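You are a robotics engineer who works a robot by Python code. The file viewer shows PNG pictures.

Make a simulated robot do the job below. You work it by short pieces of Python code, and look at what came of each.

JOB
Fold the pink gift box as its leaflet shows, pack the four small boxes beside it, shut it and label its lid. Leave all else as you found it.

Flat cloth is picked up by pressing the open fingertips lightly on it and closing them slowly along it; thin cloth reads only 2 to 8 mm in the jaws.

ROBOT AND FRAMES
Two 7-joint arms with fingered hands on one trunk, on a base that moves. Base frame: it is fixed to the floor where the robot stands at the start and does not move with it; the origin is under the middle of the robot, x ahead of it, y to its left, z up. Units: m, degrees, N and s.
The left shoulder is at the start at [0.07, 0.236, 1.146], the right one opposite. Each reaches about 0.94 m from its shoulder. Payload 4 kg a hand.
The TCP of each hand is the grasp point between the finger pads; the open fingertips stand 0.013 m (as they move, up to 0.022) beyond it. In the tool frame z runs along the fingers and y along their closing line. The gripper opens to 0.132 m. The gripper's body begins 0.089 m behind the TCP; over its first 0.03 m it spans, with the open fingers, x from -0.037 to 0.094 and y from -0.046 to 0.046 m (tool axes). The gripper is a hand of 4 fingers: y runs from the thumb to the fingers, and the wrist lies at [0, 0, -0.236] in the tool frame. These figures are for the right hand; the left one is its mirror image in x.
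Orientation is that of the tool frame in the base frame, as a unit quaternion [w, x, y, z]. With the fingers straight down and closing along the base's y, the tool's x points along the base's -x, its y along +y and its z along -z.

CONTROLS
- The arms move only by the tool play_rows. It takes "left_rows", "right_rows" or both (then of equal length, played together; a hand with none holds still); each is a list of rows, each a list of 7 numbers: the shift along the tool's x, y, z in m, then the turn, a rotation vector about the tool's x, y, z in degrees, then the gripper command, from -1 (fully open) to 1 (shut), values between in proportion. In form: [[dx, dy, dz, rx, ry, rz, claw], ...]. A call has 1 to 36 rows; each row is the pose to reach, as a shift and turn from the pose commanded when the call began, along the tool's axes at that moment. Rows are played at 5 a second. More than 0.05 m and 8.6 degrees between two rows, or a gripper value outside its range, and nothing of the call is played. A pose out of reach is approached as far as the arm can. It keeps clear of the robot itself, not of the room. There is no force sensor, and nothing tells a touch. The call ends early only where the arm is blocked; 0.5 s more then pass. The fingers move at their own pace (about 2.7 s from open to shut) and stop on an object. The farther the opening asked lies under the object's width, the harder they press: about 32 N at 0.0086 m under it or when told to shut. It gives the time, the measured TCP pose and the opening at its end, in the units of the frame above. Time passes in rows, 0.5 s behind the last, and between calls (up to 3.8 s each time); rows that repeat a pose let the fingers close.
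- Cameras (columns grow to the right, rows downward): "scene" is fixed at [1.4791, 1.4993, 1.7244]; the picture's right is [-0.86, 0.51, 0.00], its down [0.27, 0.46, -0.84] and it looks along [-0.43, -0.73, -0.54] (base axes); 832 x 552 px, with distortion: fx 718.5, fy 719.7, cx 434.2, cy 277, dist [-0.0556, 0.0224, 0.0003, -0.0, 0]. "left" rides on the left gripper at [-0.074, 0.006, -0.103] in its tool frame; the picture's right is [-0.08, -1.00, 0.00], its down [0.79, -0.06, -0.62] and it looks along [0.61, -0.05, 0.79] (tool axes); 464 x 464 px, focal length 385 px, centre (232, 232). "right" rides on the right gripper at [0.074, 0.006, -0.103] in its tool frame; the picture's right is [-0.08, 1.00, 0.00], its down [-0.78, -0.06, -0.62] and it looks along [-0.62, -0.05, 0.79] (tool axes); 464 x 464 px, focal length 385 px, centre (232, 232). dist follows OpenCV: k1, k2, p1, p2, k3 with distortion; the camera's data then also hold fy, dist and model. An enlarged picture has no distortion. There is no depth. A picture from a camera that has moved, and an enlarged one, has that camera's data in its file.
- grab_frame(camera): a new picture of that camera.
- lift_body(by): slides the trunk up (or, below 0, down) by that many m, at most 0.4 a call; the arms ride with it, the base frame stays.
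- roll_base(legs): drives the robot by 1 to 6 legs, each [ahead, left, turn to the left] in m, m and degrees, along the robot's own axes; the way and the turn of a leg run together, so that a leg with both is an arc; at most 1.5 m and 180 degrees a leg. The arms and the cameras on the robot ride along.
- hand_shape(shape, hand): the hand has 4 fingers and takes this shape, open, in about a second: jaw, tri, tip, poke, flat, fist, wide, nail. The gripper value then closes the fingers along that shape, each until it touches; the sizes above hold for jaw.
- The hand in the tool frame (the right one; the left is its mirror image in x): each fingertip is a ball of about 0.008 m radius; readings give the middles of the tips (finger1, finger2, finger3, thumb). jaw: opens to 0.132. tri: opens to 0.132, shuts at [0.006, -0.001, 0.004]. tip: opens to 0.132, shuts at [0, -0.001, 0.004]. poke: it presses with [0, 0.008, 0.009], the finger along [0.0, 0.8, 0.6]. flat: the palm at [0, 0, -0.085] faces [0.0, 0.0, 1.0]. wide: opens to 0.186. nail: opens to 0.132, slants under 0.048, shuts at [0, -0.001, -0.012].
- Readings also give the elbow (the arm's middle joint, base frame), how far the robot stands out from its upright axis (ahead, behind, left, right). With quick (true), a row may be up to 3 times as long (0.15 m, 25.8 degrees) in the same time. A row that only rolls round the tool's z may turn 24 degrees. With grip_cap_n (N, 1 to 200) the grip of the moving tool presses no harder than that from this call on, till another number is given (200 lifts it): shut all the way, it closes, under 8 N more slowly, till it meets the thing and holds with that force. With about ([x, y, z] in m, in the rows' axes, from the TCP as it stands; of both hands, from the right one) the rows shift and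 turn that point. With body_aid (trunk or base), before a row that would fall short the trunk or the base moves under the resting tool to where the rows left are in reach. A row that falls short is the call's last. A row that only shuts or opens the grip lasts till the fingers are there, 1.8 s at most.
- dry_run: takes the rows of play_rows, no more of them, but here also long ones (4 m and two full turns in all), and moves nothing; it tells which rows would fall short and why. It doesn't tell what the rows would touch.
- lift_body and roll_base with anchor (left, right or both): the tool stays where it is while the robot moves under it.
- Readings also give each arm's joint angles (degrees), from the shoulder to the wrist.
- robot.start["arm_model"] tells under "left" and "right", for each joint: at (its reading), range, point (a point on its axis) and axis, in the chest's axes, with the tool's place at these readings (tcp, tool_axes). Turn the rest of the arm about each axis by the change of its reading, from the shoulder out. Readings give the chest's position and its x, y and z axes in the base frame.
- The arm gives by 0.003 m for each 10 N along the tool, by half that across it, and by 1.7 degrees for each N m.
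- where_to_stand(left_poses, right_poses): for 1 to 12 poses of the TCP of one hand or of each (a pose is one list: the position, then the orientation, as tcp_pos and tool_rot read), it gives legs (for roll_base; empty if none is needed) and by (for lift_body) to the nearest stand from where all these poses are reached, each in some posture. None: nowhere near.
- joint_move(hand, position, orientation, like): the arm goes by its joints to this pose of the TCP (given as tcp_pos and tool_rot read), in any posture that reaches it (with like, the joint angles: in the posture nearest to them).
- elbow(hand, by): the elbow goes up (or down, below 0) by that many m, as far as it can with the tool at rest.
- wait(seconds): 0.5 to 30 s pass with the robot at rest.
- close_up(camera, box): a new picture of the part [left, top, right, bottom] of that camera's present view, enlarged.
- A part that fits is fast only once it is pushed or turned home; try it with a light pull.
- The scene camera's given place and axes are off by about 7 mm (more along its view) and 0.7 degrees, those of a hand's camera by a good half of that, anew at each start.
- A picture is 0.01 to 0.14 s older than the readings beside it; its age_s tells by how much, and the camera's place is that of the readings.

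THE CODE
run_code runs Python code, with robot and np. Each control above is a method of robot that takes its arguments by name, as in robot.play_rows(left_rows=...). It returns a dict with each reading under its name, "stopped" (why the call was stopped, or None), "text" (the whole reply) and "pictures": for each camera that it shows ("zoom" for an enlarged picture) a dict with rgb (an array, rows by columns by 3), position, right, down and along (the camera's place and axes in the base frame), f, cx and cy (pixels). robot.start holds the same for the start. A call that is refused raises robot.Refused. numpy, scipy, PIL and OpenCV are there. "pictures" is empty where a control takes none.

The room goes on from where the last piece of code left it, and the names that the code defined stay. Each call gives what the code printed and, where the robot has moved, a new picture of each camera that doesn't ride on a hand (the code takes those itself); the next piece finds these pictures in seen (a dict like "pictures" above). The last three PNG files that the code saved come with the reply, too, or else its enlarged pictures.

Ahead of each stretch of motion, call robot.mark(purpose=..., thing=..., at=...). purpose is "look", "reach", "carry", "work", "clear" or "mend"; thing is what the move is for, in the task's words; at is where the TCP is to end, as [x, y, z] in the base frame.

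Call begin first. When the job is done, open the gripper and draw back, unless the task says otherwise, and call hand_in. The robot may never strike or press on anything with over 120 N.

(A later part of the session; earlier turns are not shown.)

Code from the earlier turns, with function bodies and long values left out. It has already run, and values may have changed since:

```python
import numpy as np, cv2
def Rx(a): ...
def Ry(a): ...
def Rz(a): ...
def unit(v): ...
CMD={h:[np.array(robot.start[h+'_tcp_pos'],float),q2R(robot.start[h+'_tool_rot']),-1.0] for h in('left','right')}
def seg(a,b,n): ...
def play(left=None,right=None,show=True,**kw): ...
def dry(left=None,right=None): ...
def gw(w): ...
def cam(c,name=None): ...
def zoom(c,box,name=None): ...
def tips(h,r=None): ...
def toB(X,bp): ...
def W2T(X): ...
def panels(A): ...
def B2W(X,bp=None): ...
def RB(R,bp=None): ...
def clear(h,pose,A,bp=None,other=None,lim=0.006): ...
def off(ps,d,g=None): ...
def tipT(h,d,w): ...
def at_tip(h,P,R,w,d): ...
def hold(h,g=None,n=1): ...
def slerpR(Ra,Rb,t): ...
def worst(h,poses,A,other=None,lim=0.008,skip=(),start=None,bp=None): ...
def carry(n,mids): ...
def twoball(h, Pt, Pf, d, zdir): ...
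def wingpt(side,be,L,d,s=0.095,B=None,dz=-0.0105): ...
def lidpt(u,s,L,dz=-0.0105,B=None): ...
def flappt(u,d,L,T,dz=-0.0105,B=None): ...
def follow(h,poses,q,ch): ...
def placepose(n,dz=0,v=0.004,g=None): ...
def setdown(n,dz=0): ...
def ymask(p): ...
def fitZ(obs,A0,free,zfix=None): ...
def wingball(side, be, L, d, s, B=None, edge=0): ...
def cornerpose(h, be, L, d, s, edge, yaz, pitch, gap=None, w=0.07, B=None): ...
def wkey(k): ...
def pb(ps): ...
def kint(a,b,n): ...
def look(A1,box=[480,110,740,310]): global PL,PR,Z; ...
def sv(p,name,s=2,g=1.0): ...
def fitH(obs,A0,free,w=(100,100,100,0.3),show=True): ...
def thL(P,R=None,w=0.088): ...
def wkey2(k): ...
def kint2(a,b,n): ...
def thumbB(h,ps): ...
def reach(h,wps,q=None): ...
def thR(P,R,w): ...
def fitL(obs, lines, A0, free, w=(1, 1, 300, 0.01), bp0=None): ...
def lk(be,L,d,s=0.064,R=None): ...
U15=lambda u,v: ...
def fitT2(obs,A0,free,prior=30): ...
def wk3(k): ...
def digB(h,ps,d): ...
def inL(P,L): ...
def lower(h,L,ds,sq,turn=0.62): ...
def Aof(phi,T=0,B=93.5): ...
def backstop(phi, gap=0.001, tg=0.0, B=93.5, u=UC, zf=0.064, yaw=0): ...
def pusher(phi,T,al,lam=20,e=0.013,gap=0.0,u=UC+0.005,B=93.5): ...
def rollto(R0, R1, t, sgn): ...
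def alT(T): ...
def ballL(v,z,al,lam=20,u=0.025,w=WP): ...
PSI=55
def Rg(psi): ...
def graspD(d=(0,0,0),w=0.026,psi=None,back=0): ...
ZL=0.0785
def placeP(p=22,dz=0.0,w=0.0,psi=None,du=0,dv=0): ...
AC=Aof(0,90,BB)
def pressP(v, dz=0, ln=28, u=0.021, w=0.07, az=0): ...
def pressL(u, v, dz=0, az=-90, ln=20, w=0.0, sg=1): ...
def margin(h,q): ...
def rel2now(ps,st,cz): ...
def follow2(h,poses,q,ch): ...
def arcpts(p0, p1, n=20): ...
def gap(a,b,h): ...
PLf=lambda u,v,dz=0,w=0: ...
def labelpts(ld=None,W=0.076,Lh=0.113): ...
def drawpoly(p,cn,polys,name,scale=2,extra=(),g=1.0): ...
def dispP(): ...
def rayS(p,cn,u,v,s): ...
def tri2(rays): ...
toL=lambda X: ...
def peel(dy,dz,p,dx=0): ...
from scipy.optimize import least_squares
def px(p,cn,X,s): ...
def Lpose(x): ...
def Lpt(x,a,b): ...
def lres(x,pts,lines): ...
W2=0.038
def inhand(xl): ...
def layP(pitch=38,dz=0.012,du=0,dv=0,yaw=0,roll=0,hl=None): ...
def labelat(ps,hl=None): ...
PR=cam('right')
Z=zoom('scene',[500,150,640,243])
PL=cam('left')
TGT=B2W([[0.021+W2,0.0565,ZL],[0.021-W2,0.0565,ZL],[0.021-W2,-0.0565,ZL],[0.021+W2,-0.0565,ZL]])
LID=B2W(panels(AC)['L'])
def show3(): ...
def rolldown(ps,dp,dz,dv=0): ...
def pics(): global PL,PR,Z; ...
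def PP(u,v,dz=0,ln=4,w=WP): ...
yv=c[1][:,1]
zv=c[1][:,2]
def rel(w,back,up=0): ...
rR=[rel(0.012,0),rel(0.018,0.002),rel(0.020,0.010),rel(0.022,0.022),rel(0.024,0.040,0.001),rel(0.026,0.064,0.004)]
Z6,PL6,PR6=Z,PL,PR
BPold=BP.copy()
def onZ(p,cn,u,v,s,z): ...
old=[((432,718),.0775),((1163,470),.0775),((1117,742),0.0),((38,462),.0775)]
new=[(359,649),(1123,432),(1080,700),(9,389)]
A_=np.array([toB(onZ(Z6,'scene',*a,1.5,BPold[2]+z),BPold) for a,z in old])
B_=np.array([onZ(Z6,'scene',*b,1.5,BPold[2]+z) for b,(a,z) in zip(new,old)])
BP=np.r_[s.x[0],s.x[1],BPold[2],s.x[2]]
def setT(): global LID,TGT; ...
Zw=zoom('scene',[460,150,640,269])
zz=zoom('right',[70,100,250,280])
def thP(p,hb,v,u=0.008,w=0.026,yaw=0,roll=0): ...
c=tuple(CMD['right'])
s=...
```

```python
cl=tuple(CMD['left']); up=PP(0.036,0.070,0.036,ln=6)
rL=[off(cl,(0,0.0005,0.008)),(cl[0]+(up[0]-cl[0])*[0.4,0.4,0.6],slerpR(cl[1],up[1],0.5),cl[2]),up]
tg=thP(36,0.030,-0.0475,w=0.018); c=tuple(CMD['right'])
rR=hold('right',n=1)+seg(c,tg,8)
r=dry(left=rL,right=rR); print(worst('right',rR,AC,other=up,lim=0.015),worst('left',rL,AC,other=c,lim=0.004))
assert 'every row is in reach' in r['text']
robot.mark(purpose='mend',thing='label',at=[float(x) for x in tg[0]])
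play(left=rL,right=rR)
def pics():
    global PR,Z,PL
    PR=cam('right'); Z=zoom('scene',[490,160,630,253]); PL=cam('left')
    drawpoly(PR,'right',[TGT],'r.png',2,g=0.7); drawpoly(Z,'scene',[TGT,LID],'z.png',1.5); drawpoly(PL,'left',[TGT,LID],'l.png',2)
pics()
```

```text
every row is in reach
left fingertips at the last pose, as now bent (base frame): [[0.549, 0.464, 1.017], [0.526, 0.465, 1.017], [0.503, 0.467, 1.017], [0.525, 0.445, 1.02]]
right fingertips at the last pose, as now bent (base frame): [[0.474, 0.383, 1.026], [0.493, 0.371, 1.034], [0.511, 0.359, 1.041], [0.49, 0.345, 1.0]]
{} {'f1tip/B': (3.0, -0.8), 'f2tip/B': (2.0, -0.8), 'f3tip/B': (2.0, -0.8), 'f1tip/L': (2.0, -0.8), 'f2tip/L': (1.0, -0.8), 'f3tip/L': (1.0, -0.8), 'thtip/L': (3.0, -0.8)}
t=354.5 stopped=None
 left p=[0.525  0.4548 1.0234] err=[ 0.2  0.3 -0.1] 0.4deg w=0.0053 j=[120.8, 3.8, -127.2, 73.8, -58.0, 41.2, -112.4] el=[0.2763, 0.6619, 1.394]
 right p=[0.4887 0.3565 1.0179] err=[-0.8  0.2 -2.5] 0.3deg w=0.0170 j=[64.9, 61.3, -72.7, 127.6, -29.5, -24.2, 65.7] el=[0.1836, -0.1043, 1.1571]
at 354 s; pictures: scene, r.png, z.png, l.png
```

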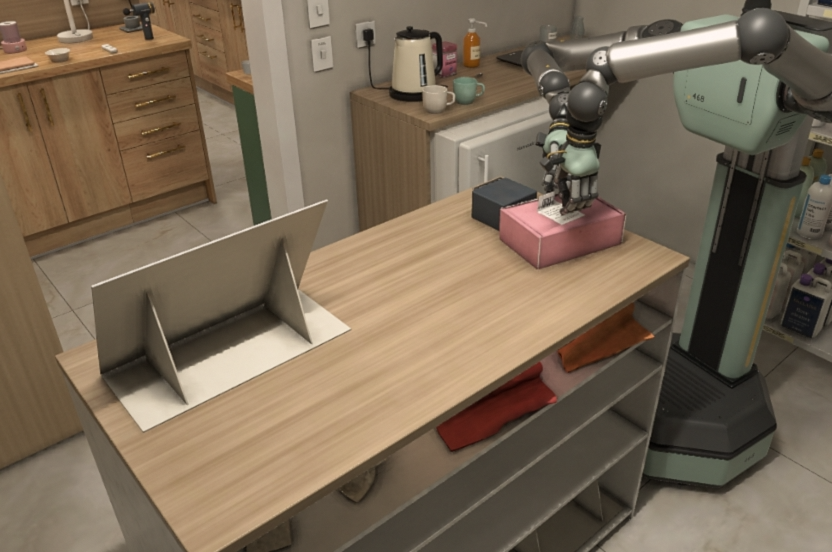

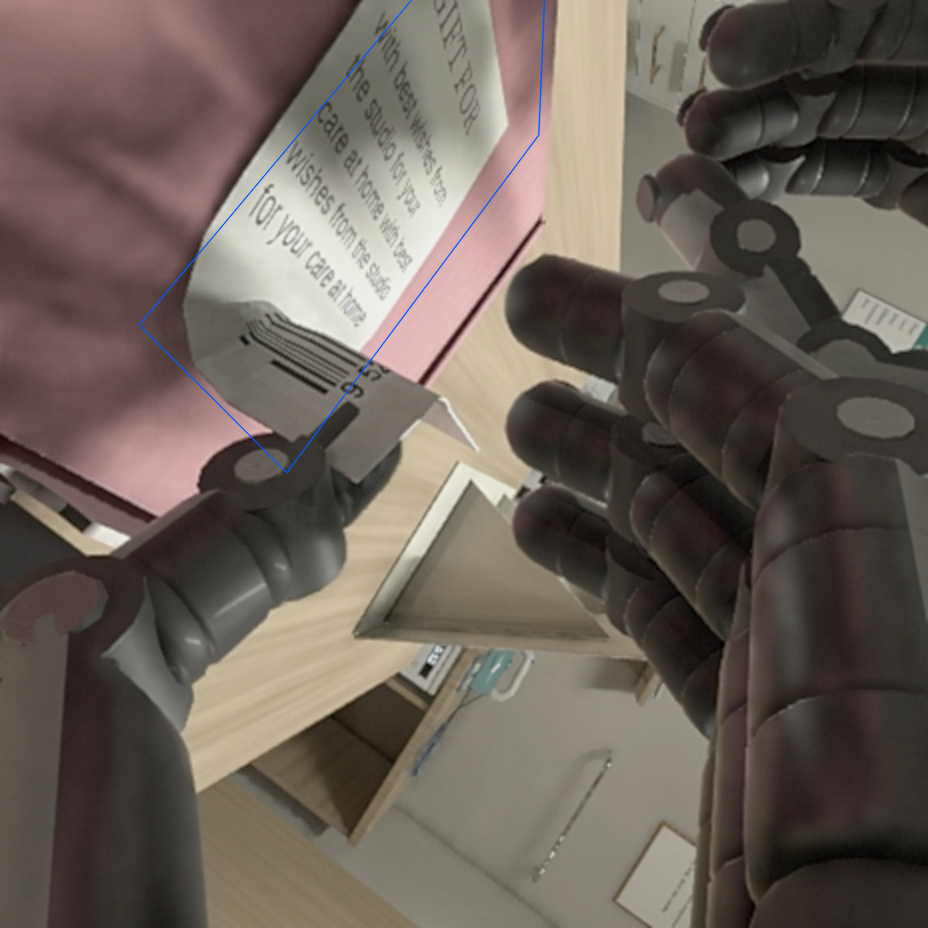

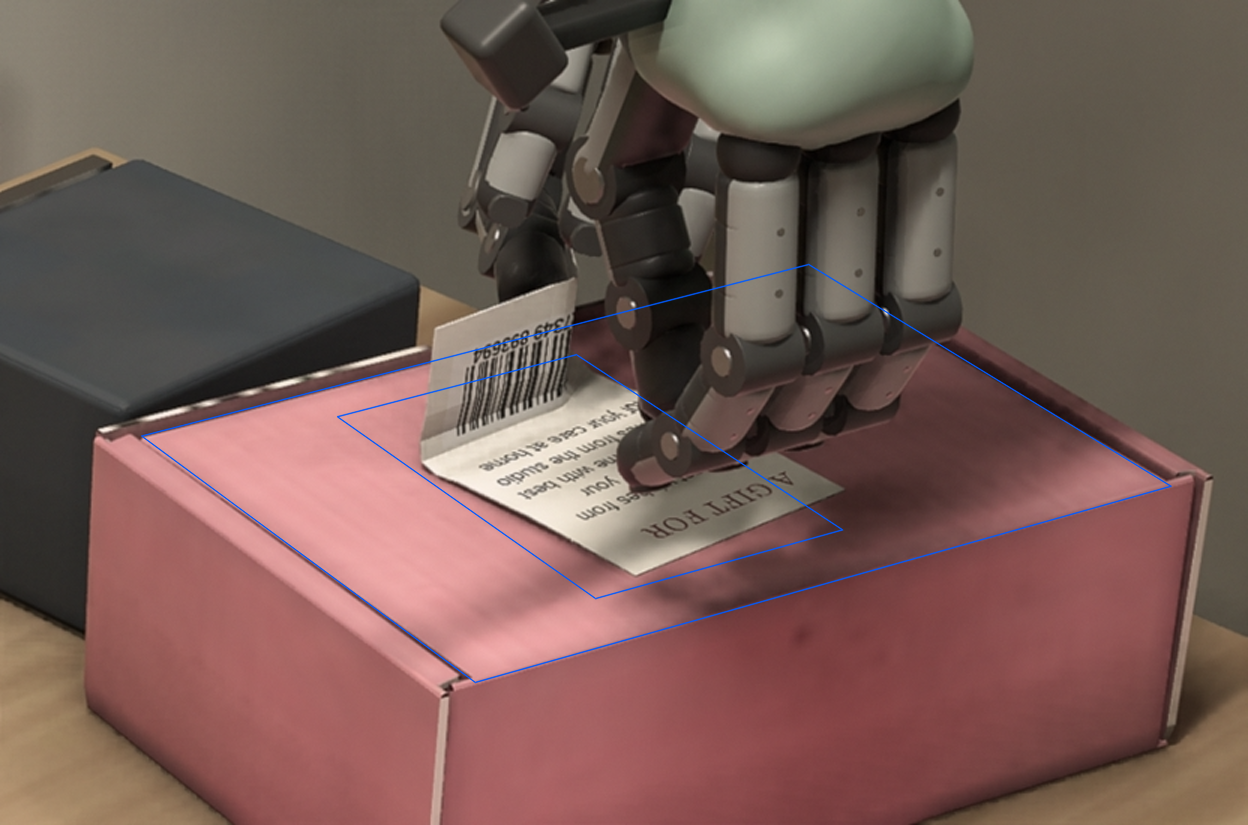

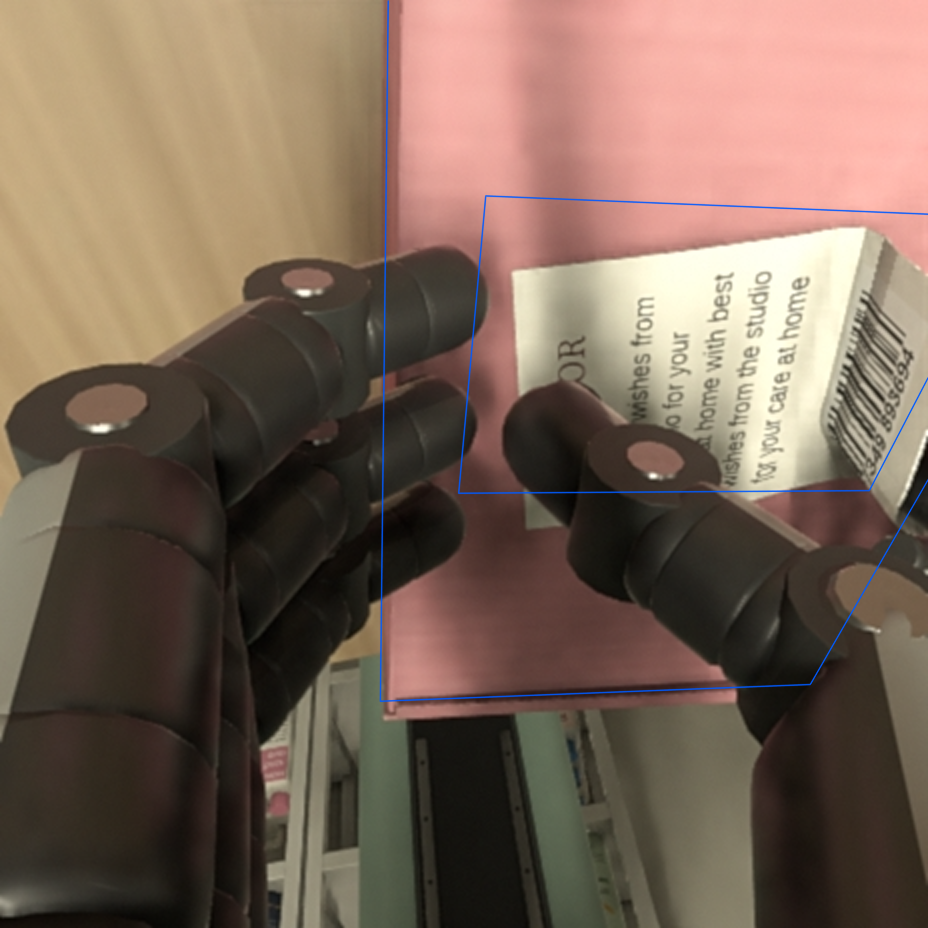

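```python
zz=zoom('right',[80,130,260,310]); sv(zz,'r.png',2,0.6)
z1=zoom('scene',[528,178,584,215]); sv(z1,'z.png',1.5,0.6)
z2=zoom('left',[344,100,464,300]); sv(z2,'l.png',2,0.7)
for n,rs in [('far rear',[rayS(Z,'scene',636,576,1.5),rayS(PL,'left',513,271,2),rayS(PR,'right',508,123,2)]),('near rear',[rayS(Z,'scene',844,490,1.5),rayS(PL,'left',526,529,2)]),('far kink',[rayS(Z,'scene',424,462,1.5),rayS(PL,'left',872,227,2)]),('far free',[rayS(Z,'scene',435,327,1.5),rayS(PR,'right',478,450,2)]),('front kink',[rayS(Z,'scene',574,279,1.5),rayS(PR,'right',440,398,2)])]:
    X,e=tri2(rs); print(n,np.round(toB(X,BP),4),e)
print('R',[np.round(toB(t,BP),4) for t in tips('right')])
```

```text
far rear [0.0416 0.0465 0.0763] [np.float64(2.2), np.float64(1.3), np.float64(3.1)]
near rear [-0.0336  0.0357  0.0765] [np.float64(0.5), np.float64(0.5)]
far kink [ 0.0542 -0.0257  0.0791] [np.float64(1.2), np.float64(1.2)]
far free [ 0.0504 -0.0295  0.1152] [np.float64(0.7), np.float64(0.7)]
front kink [ 0.0024 -0.0368  0.115 ] [np.float64(1.2), np.float64(1.2)]
R [array([-0.011 , -0.0144,  0.1275]), array([ 0.0082, -0.0251,  0.135 ]), array([ 0.0273, -0.037 ,  0.1419]), array([ 0.0064, -0.0477,  0.1056])]
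at 354 s; pictures: r.png, z.png, l.png
```

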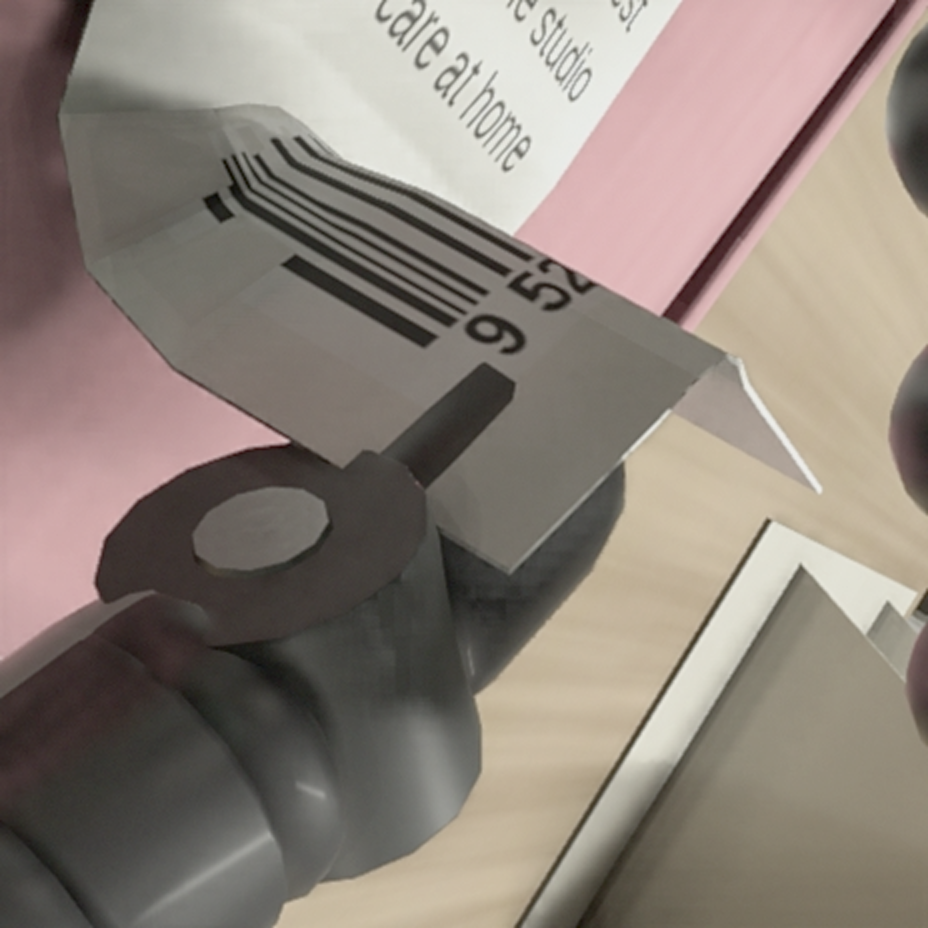

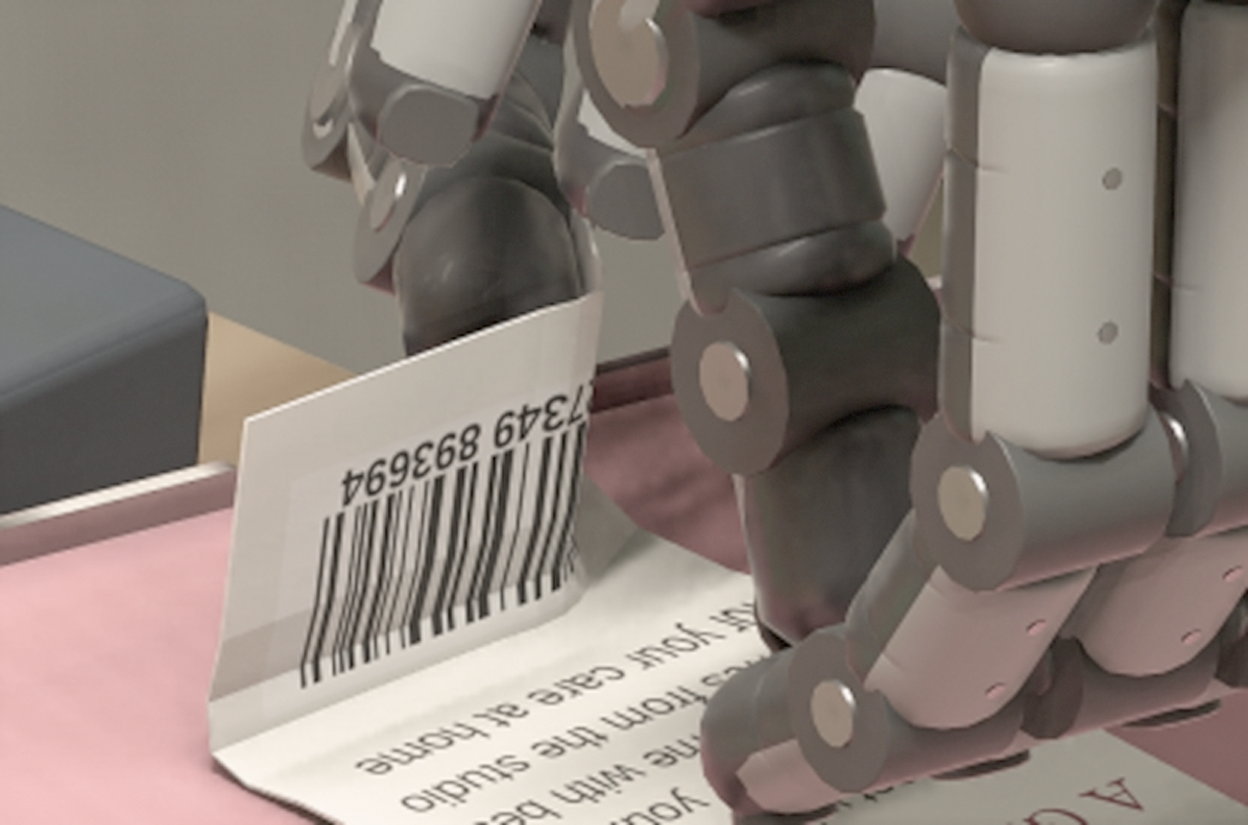

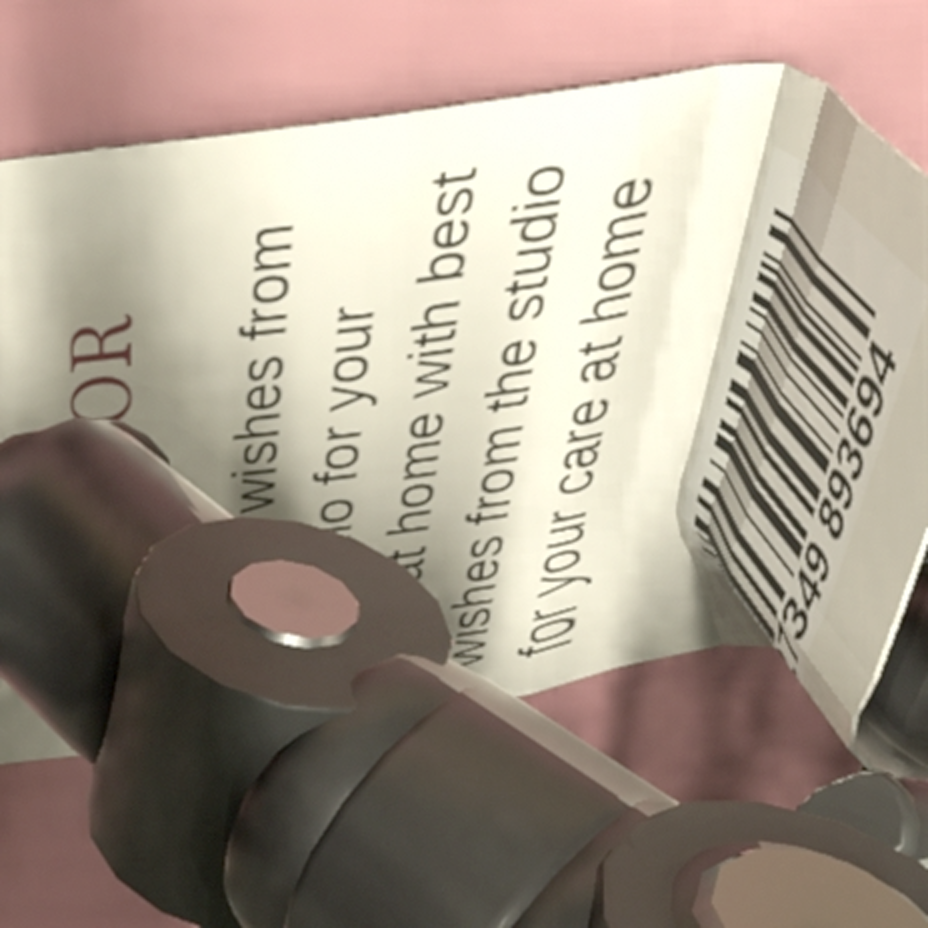

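```python
cl=tuple(CMD['left']); vw=PP(0.055,0.095,0.060,ln=6)
rL=seg(cl,vw,5)
rR=[thP(34,0.038,-0.048,w=0.018),thP(31,0.047,-0.047,w=0.018),thP(28,0.056,-0.044,w=0.018),thP(25,0.065,-0.039,w=0.018),thP(22,0.074,-0.032,w=0.018)]
r=dry(left=rL,right=rR); print(worst('right',rR,AC,other=vw,lim=0.03))
assert 'every row is in reach' in r['text']
robot.mark(purpose='mend',thing='label',at=[float(x) for x in rR[-1][0]])
play(left=rL,right=rR); pics()
```

```text
every row is in reach
left fingertips at the last pose, as now bent (base frame): [[0.569, 0.488, 1.041], [0.546, 0.489, 1.041], [0.523, 0.491, 1.041], [0.545, 0.469, 1.045]]
right fingertips at the last pose, as now bent (base frame): [[0.475, 0.391, 1.074], [0.493, 0.377, 1.079], [0.511, 0.364, 1.084], [0.492, 0.363, 1.046]]
{'th/F': (27.0, -0.8), 'th/L': (23.0, -0.8), 'thtip/L': (25.0, -0.8), 'th/T': (24.0, -0.8), 'thtip/T': (29.0, -0.8)}
t=355.9 stopped=None
 left p=[0.5452 0.4801 1.0483] err=[0.2 1.6 0.8] 0.3deg w=0.0053 j=[122.6, 3.2, -130.8, 68.4, -58.9, 46.7, -117.7] el=[0.2758, 0.6545, 1.4]
 right p=[0.4898 0.3683 1.0642] err=[-0.2  0.9 -1.7] 0.2deg w=0.0169 j=[62.5, 64.2, -71.9, 128.5, -16.6, -18.1, 67.9] el=[0.1659, -0.1137, 1.1563]
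at 356 s; pictures: scene, r.png, z.png, l.png
```

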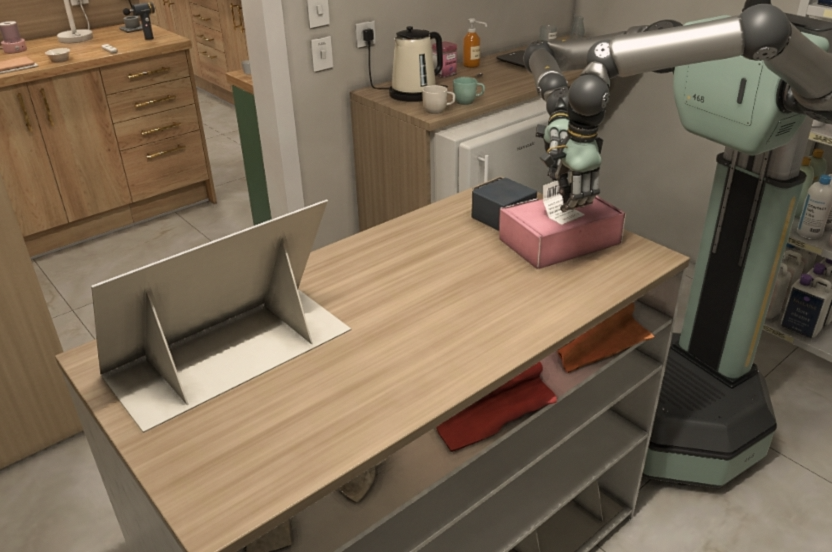

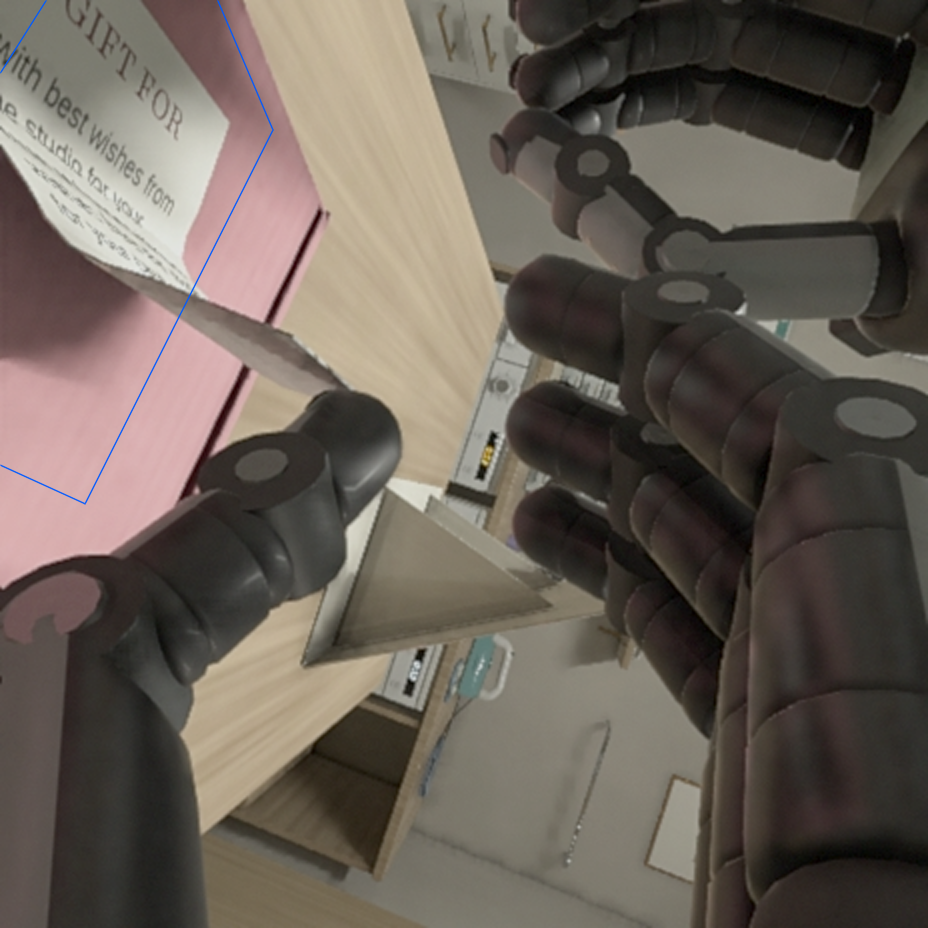

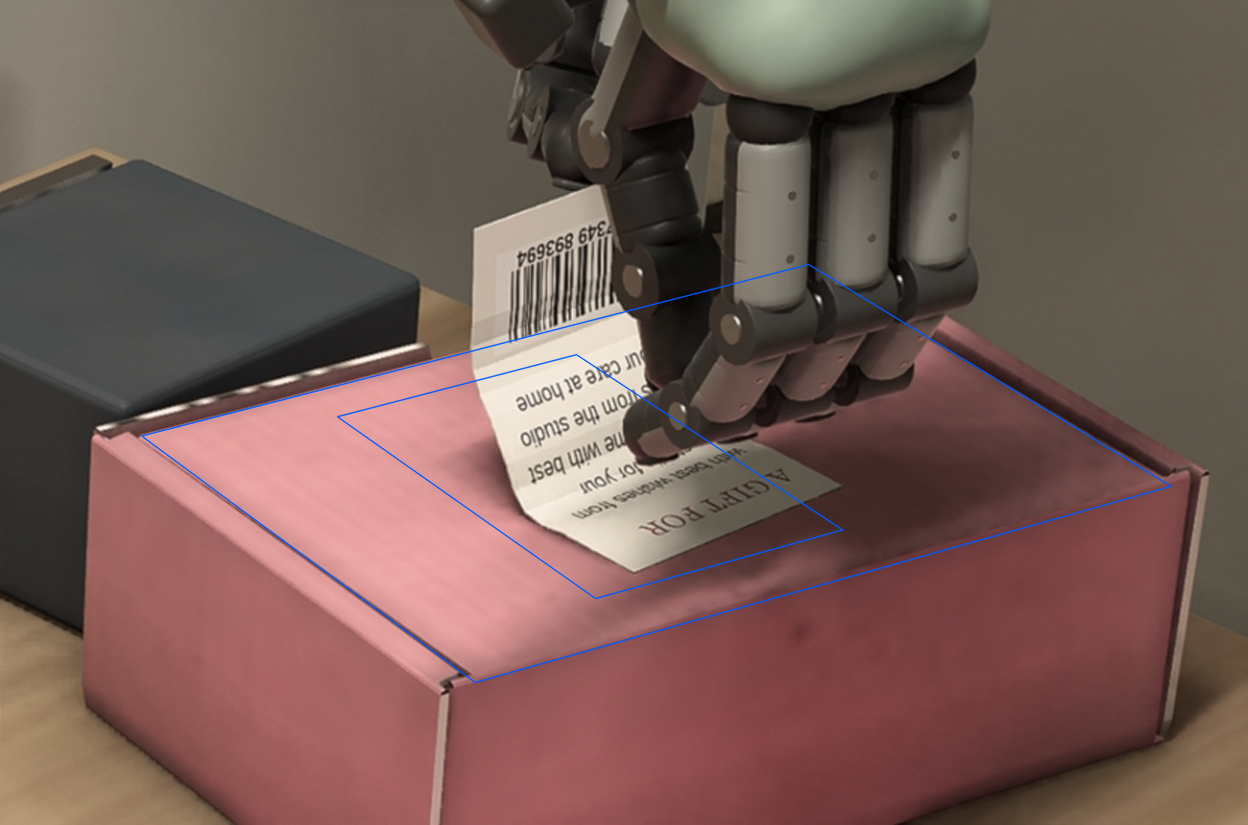

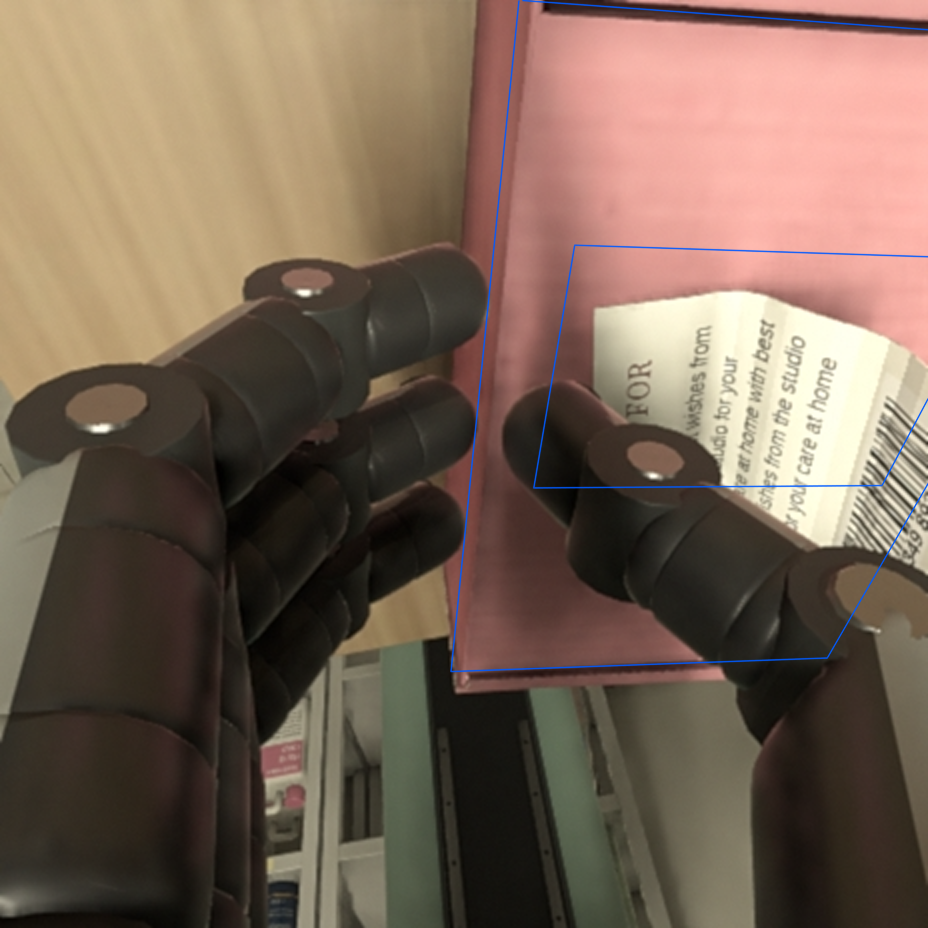

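```python
Z7,PL7,PR7=Z,PL,PR
zz=zoom('right',[80,110,220,250]); sv(zz,'r.png',2,0.6)
z1=zoom('scene',[530,168,586,205]); sv(z1,'z.png',1.5,0.6)
z2=zoom('left',[324,130,464,330]); sv(z2,'l.png',2,0.7)
for n,rs in [('far rear',[rayS(Z,'scene',634,573,1.5),rayS(PL,'left',595,309,2),rayS(PR,'right',230,123,2)]),('far kink1',[rayS(Z,'scene',525,512,1.5),rayS(PL,'left',748,292,2),rayS(PR,'right',185,258,2)]),('far kink2',[rayS(Z,'scene',472,360,1.5),rayS(PL,'left',900,347,2)])]:
    X,e=tri2(rs); print(n,np.round(toB(X,BP),4),e)
print('R',[np.round(toB(t,BP),4) for t in tips('right')])
```

```text
far rear [0.0408 0.0455 0.0768] [np.float64(1.6), np.float64(1.3), np.float64(2.7)]
far kink1 [0.047  0.0079 0.0787] [np.float64(1.6), np.float64(0.2), np.float64(1.7)]
far kink2 [ 0.0507 -0.0122  0.1128] [np.float64(0.2), np.float64(0.2)]
R [array([-0.0112, -0.0044,  0.179 ]), array([ 0.0088, -0.0166,  0.1843]), array([ 0.0278, -0.0299,  0.1881]), array([ 0.0068, -0.0314,  0.1504])]
at 356 s; pictures: r.png, z.png, l.png
```

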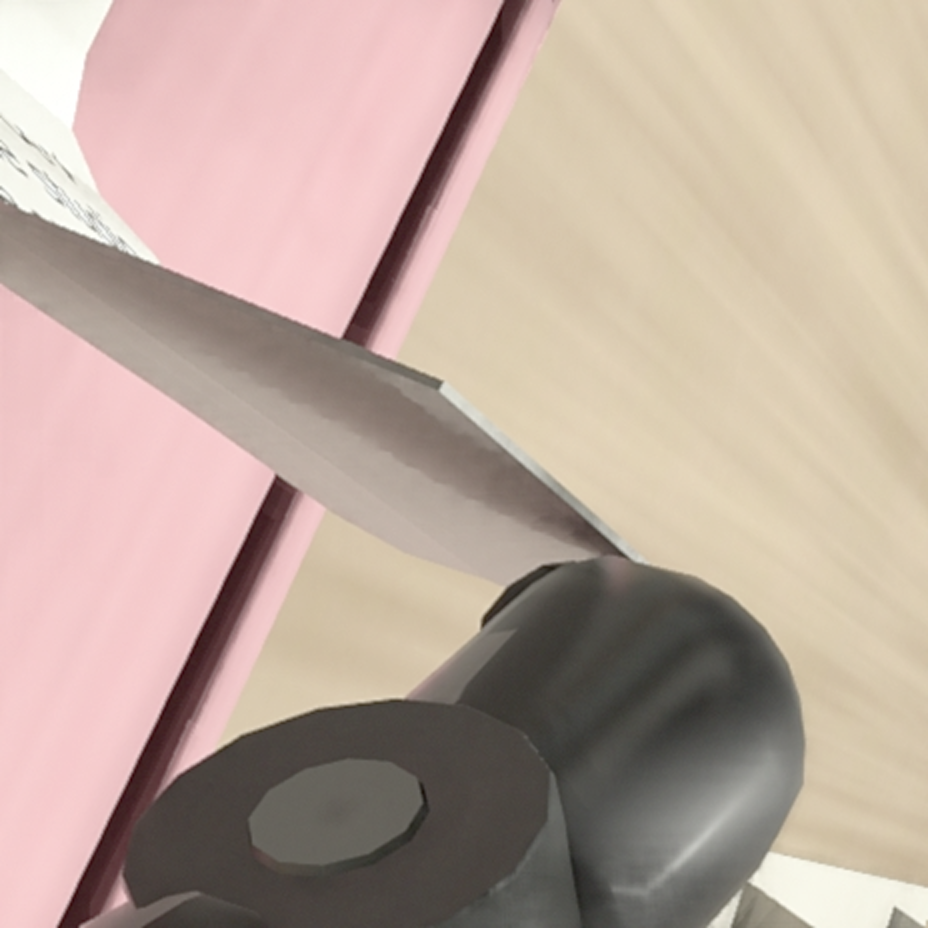

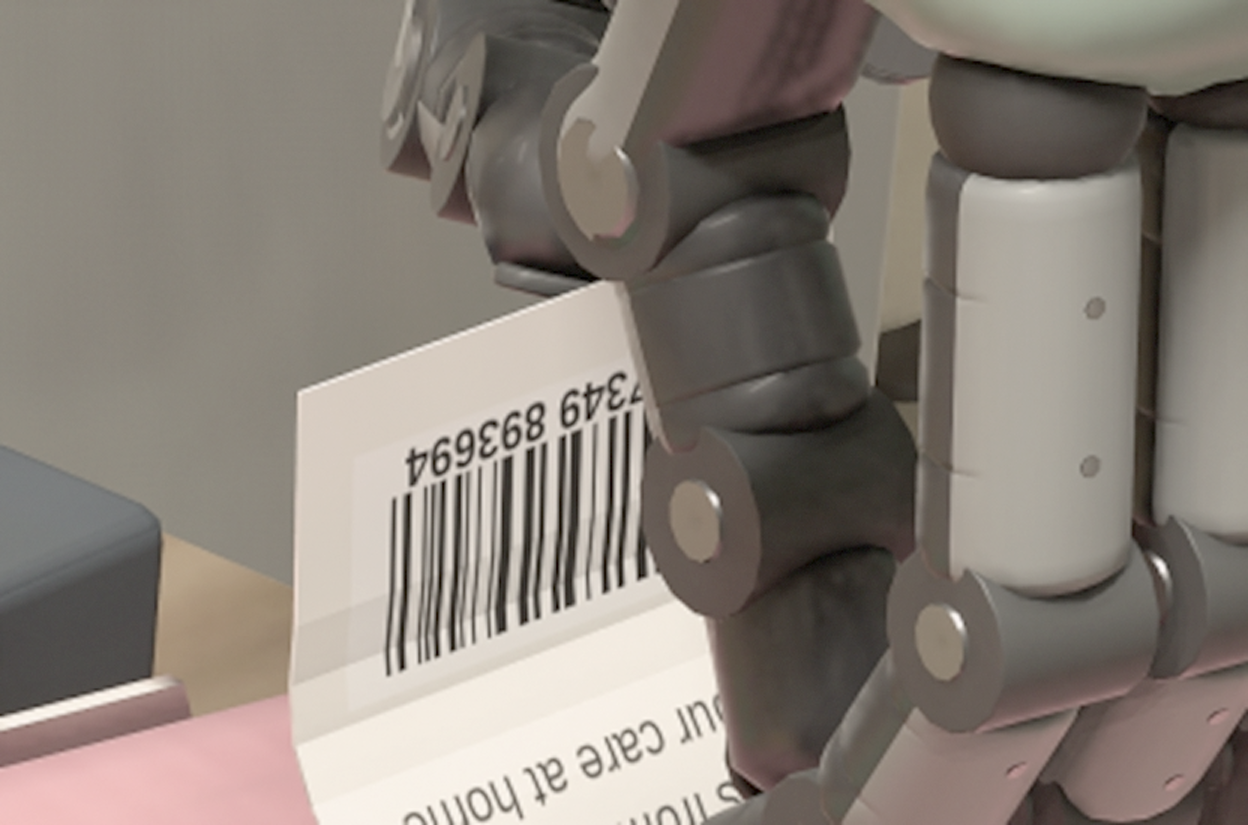

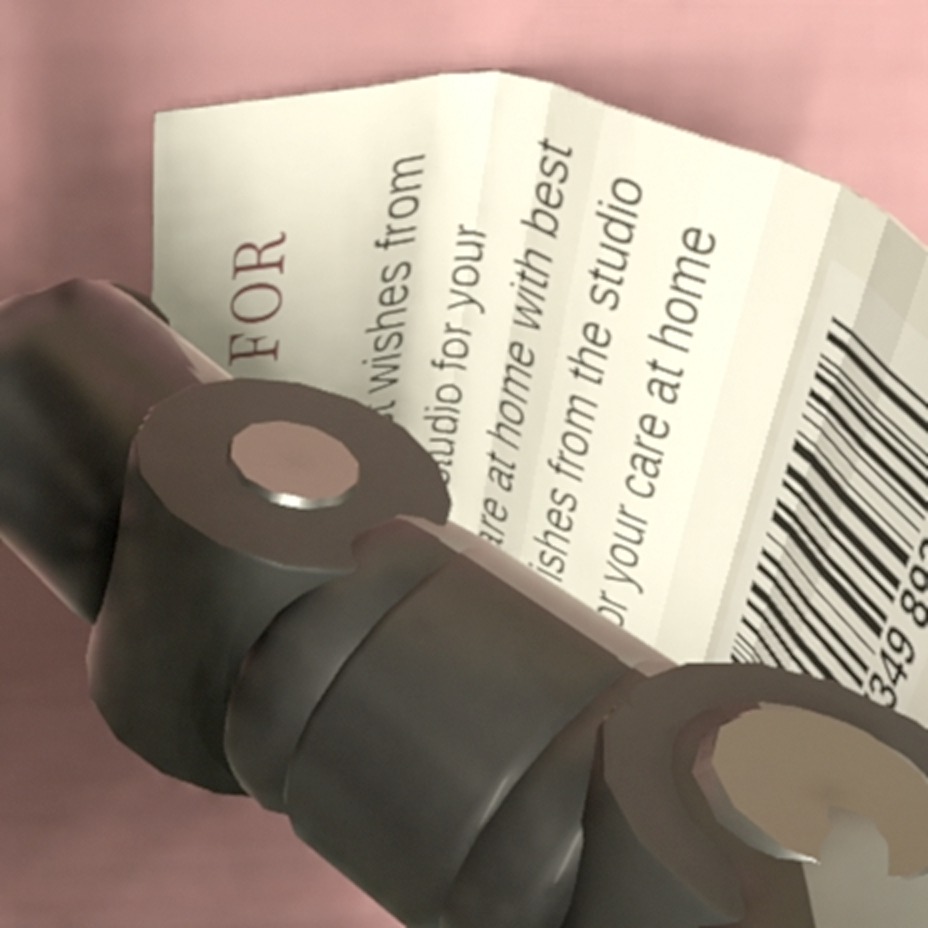

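```python
zz7,z17,z27=zz,z1,z2
LS=0.113/3
def chainpt(x,a,s):
    # x: rear-edge middle u,v, yaw, slopes of the three rows; s: length from the rear edge
    p=np.zeros(3); r=s
    for al in np.radians(x[3:6]):
        d=min(r,LS); p+=d*np.array([0,-np.cos(al),np.sin(al)]); r-=d
    return B2W(np.array([x[0],x[1],0.0775])+Rz(x[2])@(p+[a,0,0]))
def cres(x,pts,lines,fix=None):
    r=[]
    for p,cn,s,ab,uv,w in pts: r+=list(w*(px(p,cn,chainpt(x,*ab),s)-uv))
    for p,cn,s,a,b,uv,w in lines:
        A_,B_=px(p,cn,chainpt(x,*a),s),px(p,cn,chainpt(x,*b),s); d=unit(B_-A_); r.append(w*(d[0]*(uv[1]-A_[1])-d[1]*(uv[0]-A_[0])))
    if fix is not None: r.append((x[3]-fix)*3)
    return np.array(r)
pts=[(Z7,'scene',1.5,(W2,0),(634,573),1),(Z7,'scene',1.5,(-W2,0),(842,486),1),(PL7,'left',2,(W2,0),(595,309),.5),(Z7,'scene',1.5,(W2,.113),(475,229),1),(zz7,'right',2,(-W2,.113),(440,385),.25),(Z7,'scene',1.5,(W2,2*LS),(470,362),.5),(PL7,'left',2,(W2,2*LS),(902,345),.5)]
lines=[(zz7,'right',2,(W2,.113),(-W2,.113),(640,560),.25),(z17,'scene',1.5,(W2,.113),(-W2,.113),(610,281),.4),(zz7,'right',2,(-W2,.113),(-W2,2*LS),(160,262),.25)]
s=least_squares(cres,[0.004,0.04,8,0,57,88],args=(pts,lines,0)); xc=s.x; print(np.round(xc,4),np.round(s.fun,1))
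for a in (W2,0.0127,0,-0.0127,-W2): print(a,np.round(toB(chainpt(xc,a,.113),BP),4))
tb=tips('right')[3]; print('ball',np.round(toB(tb,BP),4))
X,e=tri2([rayS(zz7,'right',655,700,2),rayS(z17,'scene',545,178,1.5)]); print('ball seen',np.round(toB(X,BP),4),e)
X,e=tri2([rayS(zz7,'right',520,590,2),rayS(z17,'scene',560,283,1.5)]); print('nail seen',np.round(toB(X,BP),4),e)
def chainpoly(x): return np.array([chainpt(x,W2,s) for s in(0,LS,2*LS,.113)]+[chainpt(x,-W2,s) for s in(.113,2*LS,LS,0)])
drawpoly(zz7,'right',[chainpoly(xc)],'r.png',2,tips('right'),g=0.6); drawpoly(z17,'scene',[chainpoly(xc)],'z.png',1.5,tips('right'),g=0.6)
z3=zoom('right',[140,170,200,230]); sv(z3,'r3.png',2,0.5)
```

```text
[ 0.002   0.0393 10.5975  2.0036 53.8694 83.1564] [ 0.1 -3.8 -2.3 -5.5  0.8  2.5 -6.6  1.4 -3.2 -2.9  0.1  4.7 -5.5 -1.9 -2.1  4.2 -2.2  6. ]
0.038 [ 0.0512 -0.0169  0.1466]
0.0127 [ 0.0263 -0.0216  0.1466]
0 [ 0.0138 -0.0239  0.1466]
-0.0127 [ 0.0013 -0.0263  0.1466]
-0.038 [-0.0235 -0.0309  0.1466]
ball [ 0.0068 -0.0314  0.1504]
ball seen [ 0.0061 -0.0343  0.1525] [np.float64(1.5), np.float64(1.5)]
nail seen [ 0.0064 -0.0305  0.1429] [np.float64(1.0), np.float64(1.0)]
at 356 s; pictures: r.png, z.png, r3.png
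```

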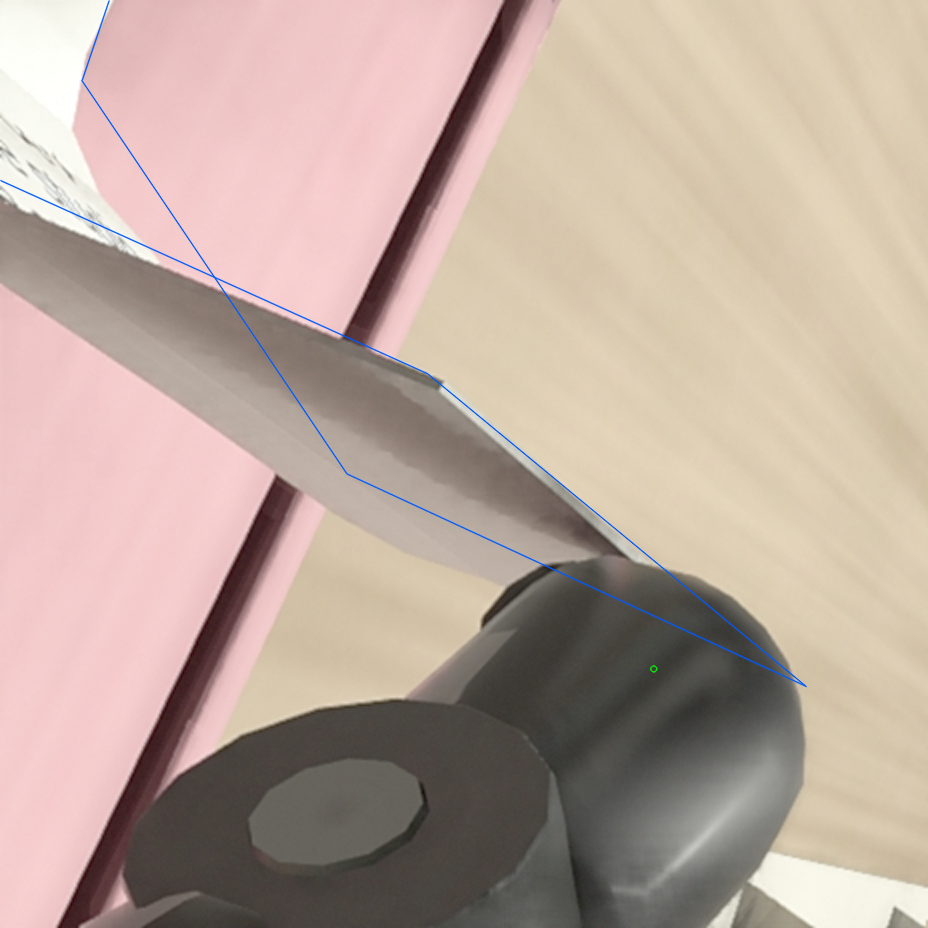

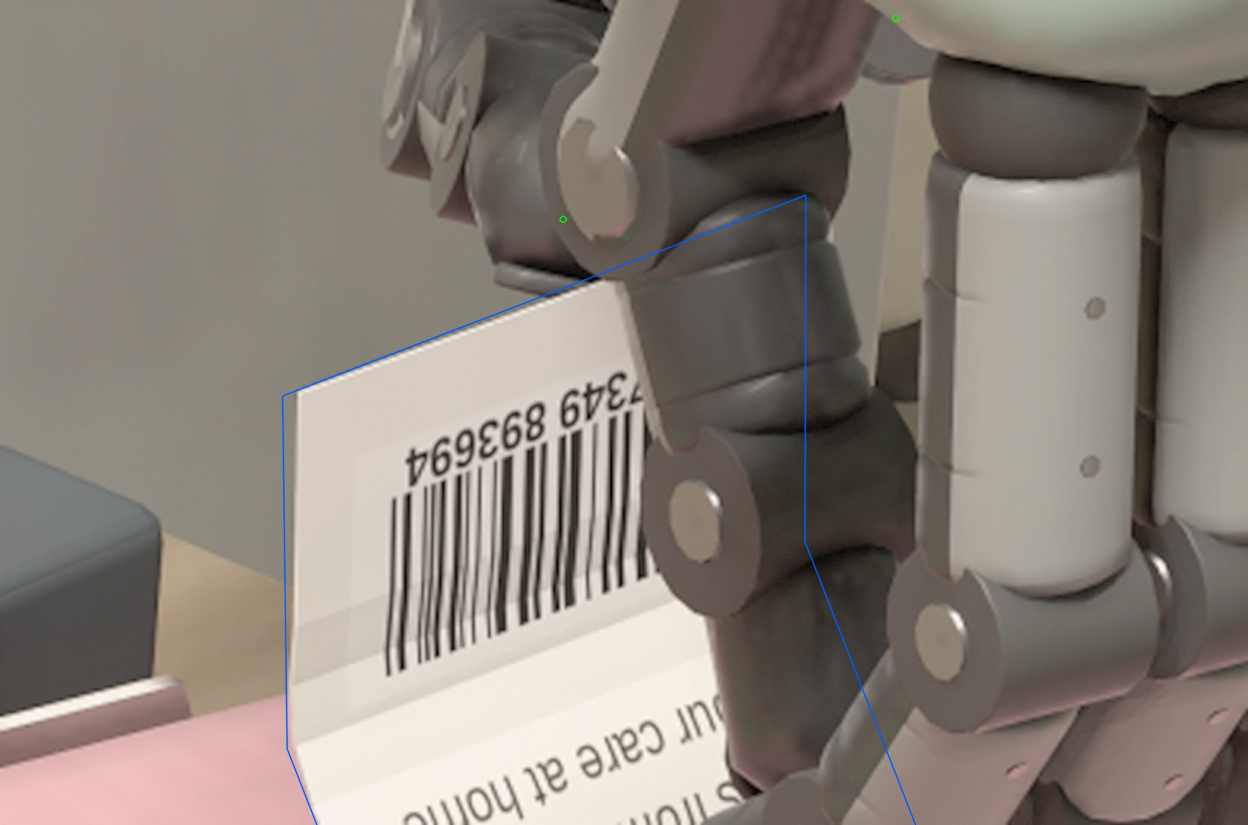

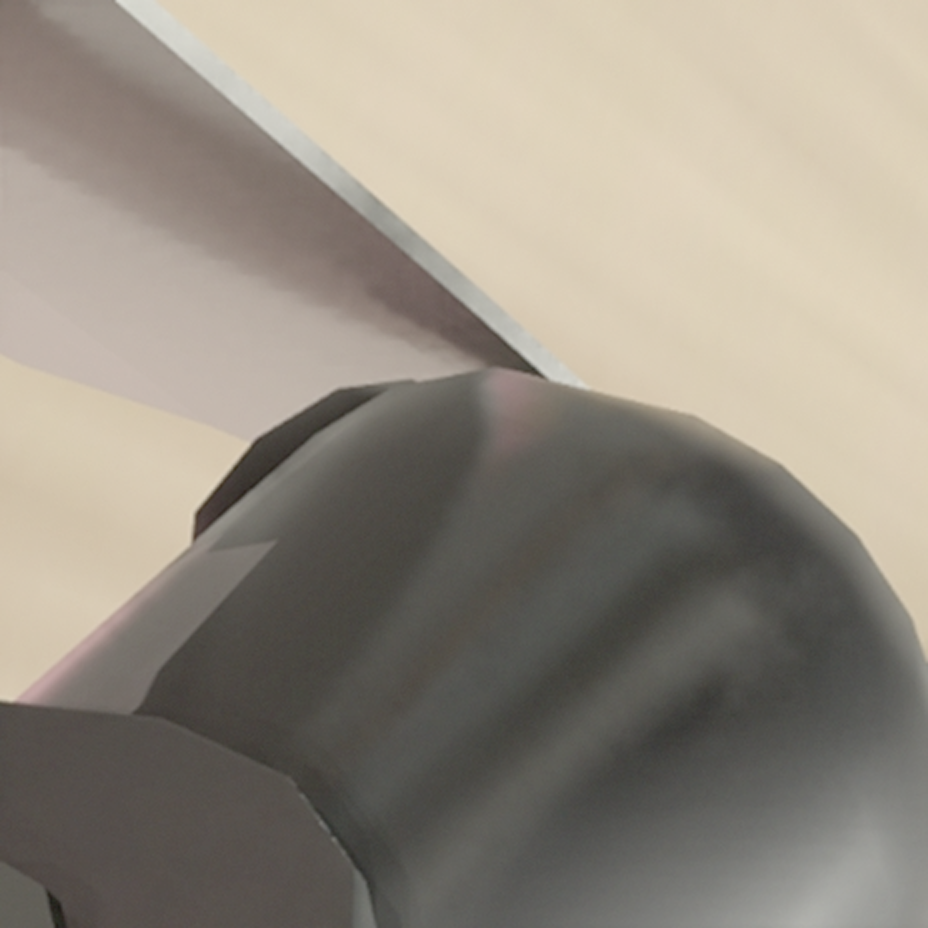

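```python
rR=[thP(22,0.066,-0.032,w=0.018),thP(22,0.057,-0.0322,w=0.018),thP(22,0.049,-0.0326,w=0.018),thP(22,0.043,-0.033,w=0.018),thP(22,0.039,-0.0345,w=0.018,u=0.009),thP(23,0.035,-0.0365,w=0.018,u=0.0105),thP(27,0.032,-0.038,w=0.018,u=0.012),thP(33,0.029,-0.040,w=0.018,u=0.013)]
r=dry(right=rR); print(worst('right',rR,AC,other=tuple(CMD['left']),lim=0.02))
for p_ in (50,60,70,80): 
    x=thP(p_,0.027,-0.042,w=0.018,u=0.014,yaw=4); print(p_,clear('right',x,AC,other=tuple(CMD['left']),lim=0.02),reach('right',[rR[-1],x]))
```

```text
every row is in reach
right fingertips at the last pose, as now bent (base frame): [[0.479, 0.387, 1.024], [0.498, 0.375, 1.031], [0.516, 0.363, 1.038], [0.496, 0.354, 1.001]]
{'th/L': (19.0, 6.5)}
50 [] (np.float64(1.315023065212581e-05), array([ 76.0967,  53.0456, -75.5796, 123.5515, -48.2257, -25.3431,  70.2021]))
60 [] (np.float64(2.4064230491325555e-05), array([ 82.1303,  46.1004, -77.4509, 121.9826, -61.665 , -28.5139,  76.2096]))
70 ['f1tip/L 19'] (np.float64(3.314904666723631e-05), array([ 87.3781,  38.2769, -80.1802, 119.2898, -73.917 , -30.018 ,  82.1308]))
80 ['f1tip/L 12'] (np.float64(0.0002585335088294357), array([100.3361,  30.1516, -94.3111, 116.5949, -76.2742, -26.3968,  89.0106]))
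at 356 s; pictures: scene
```

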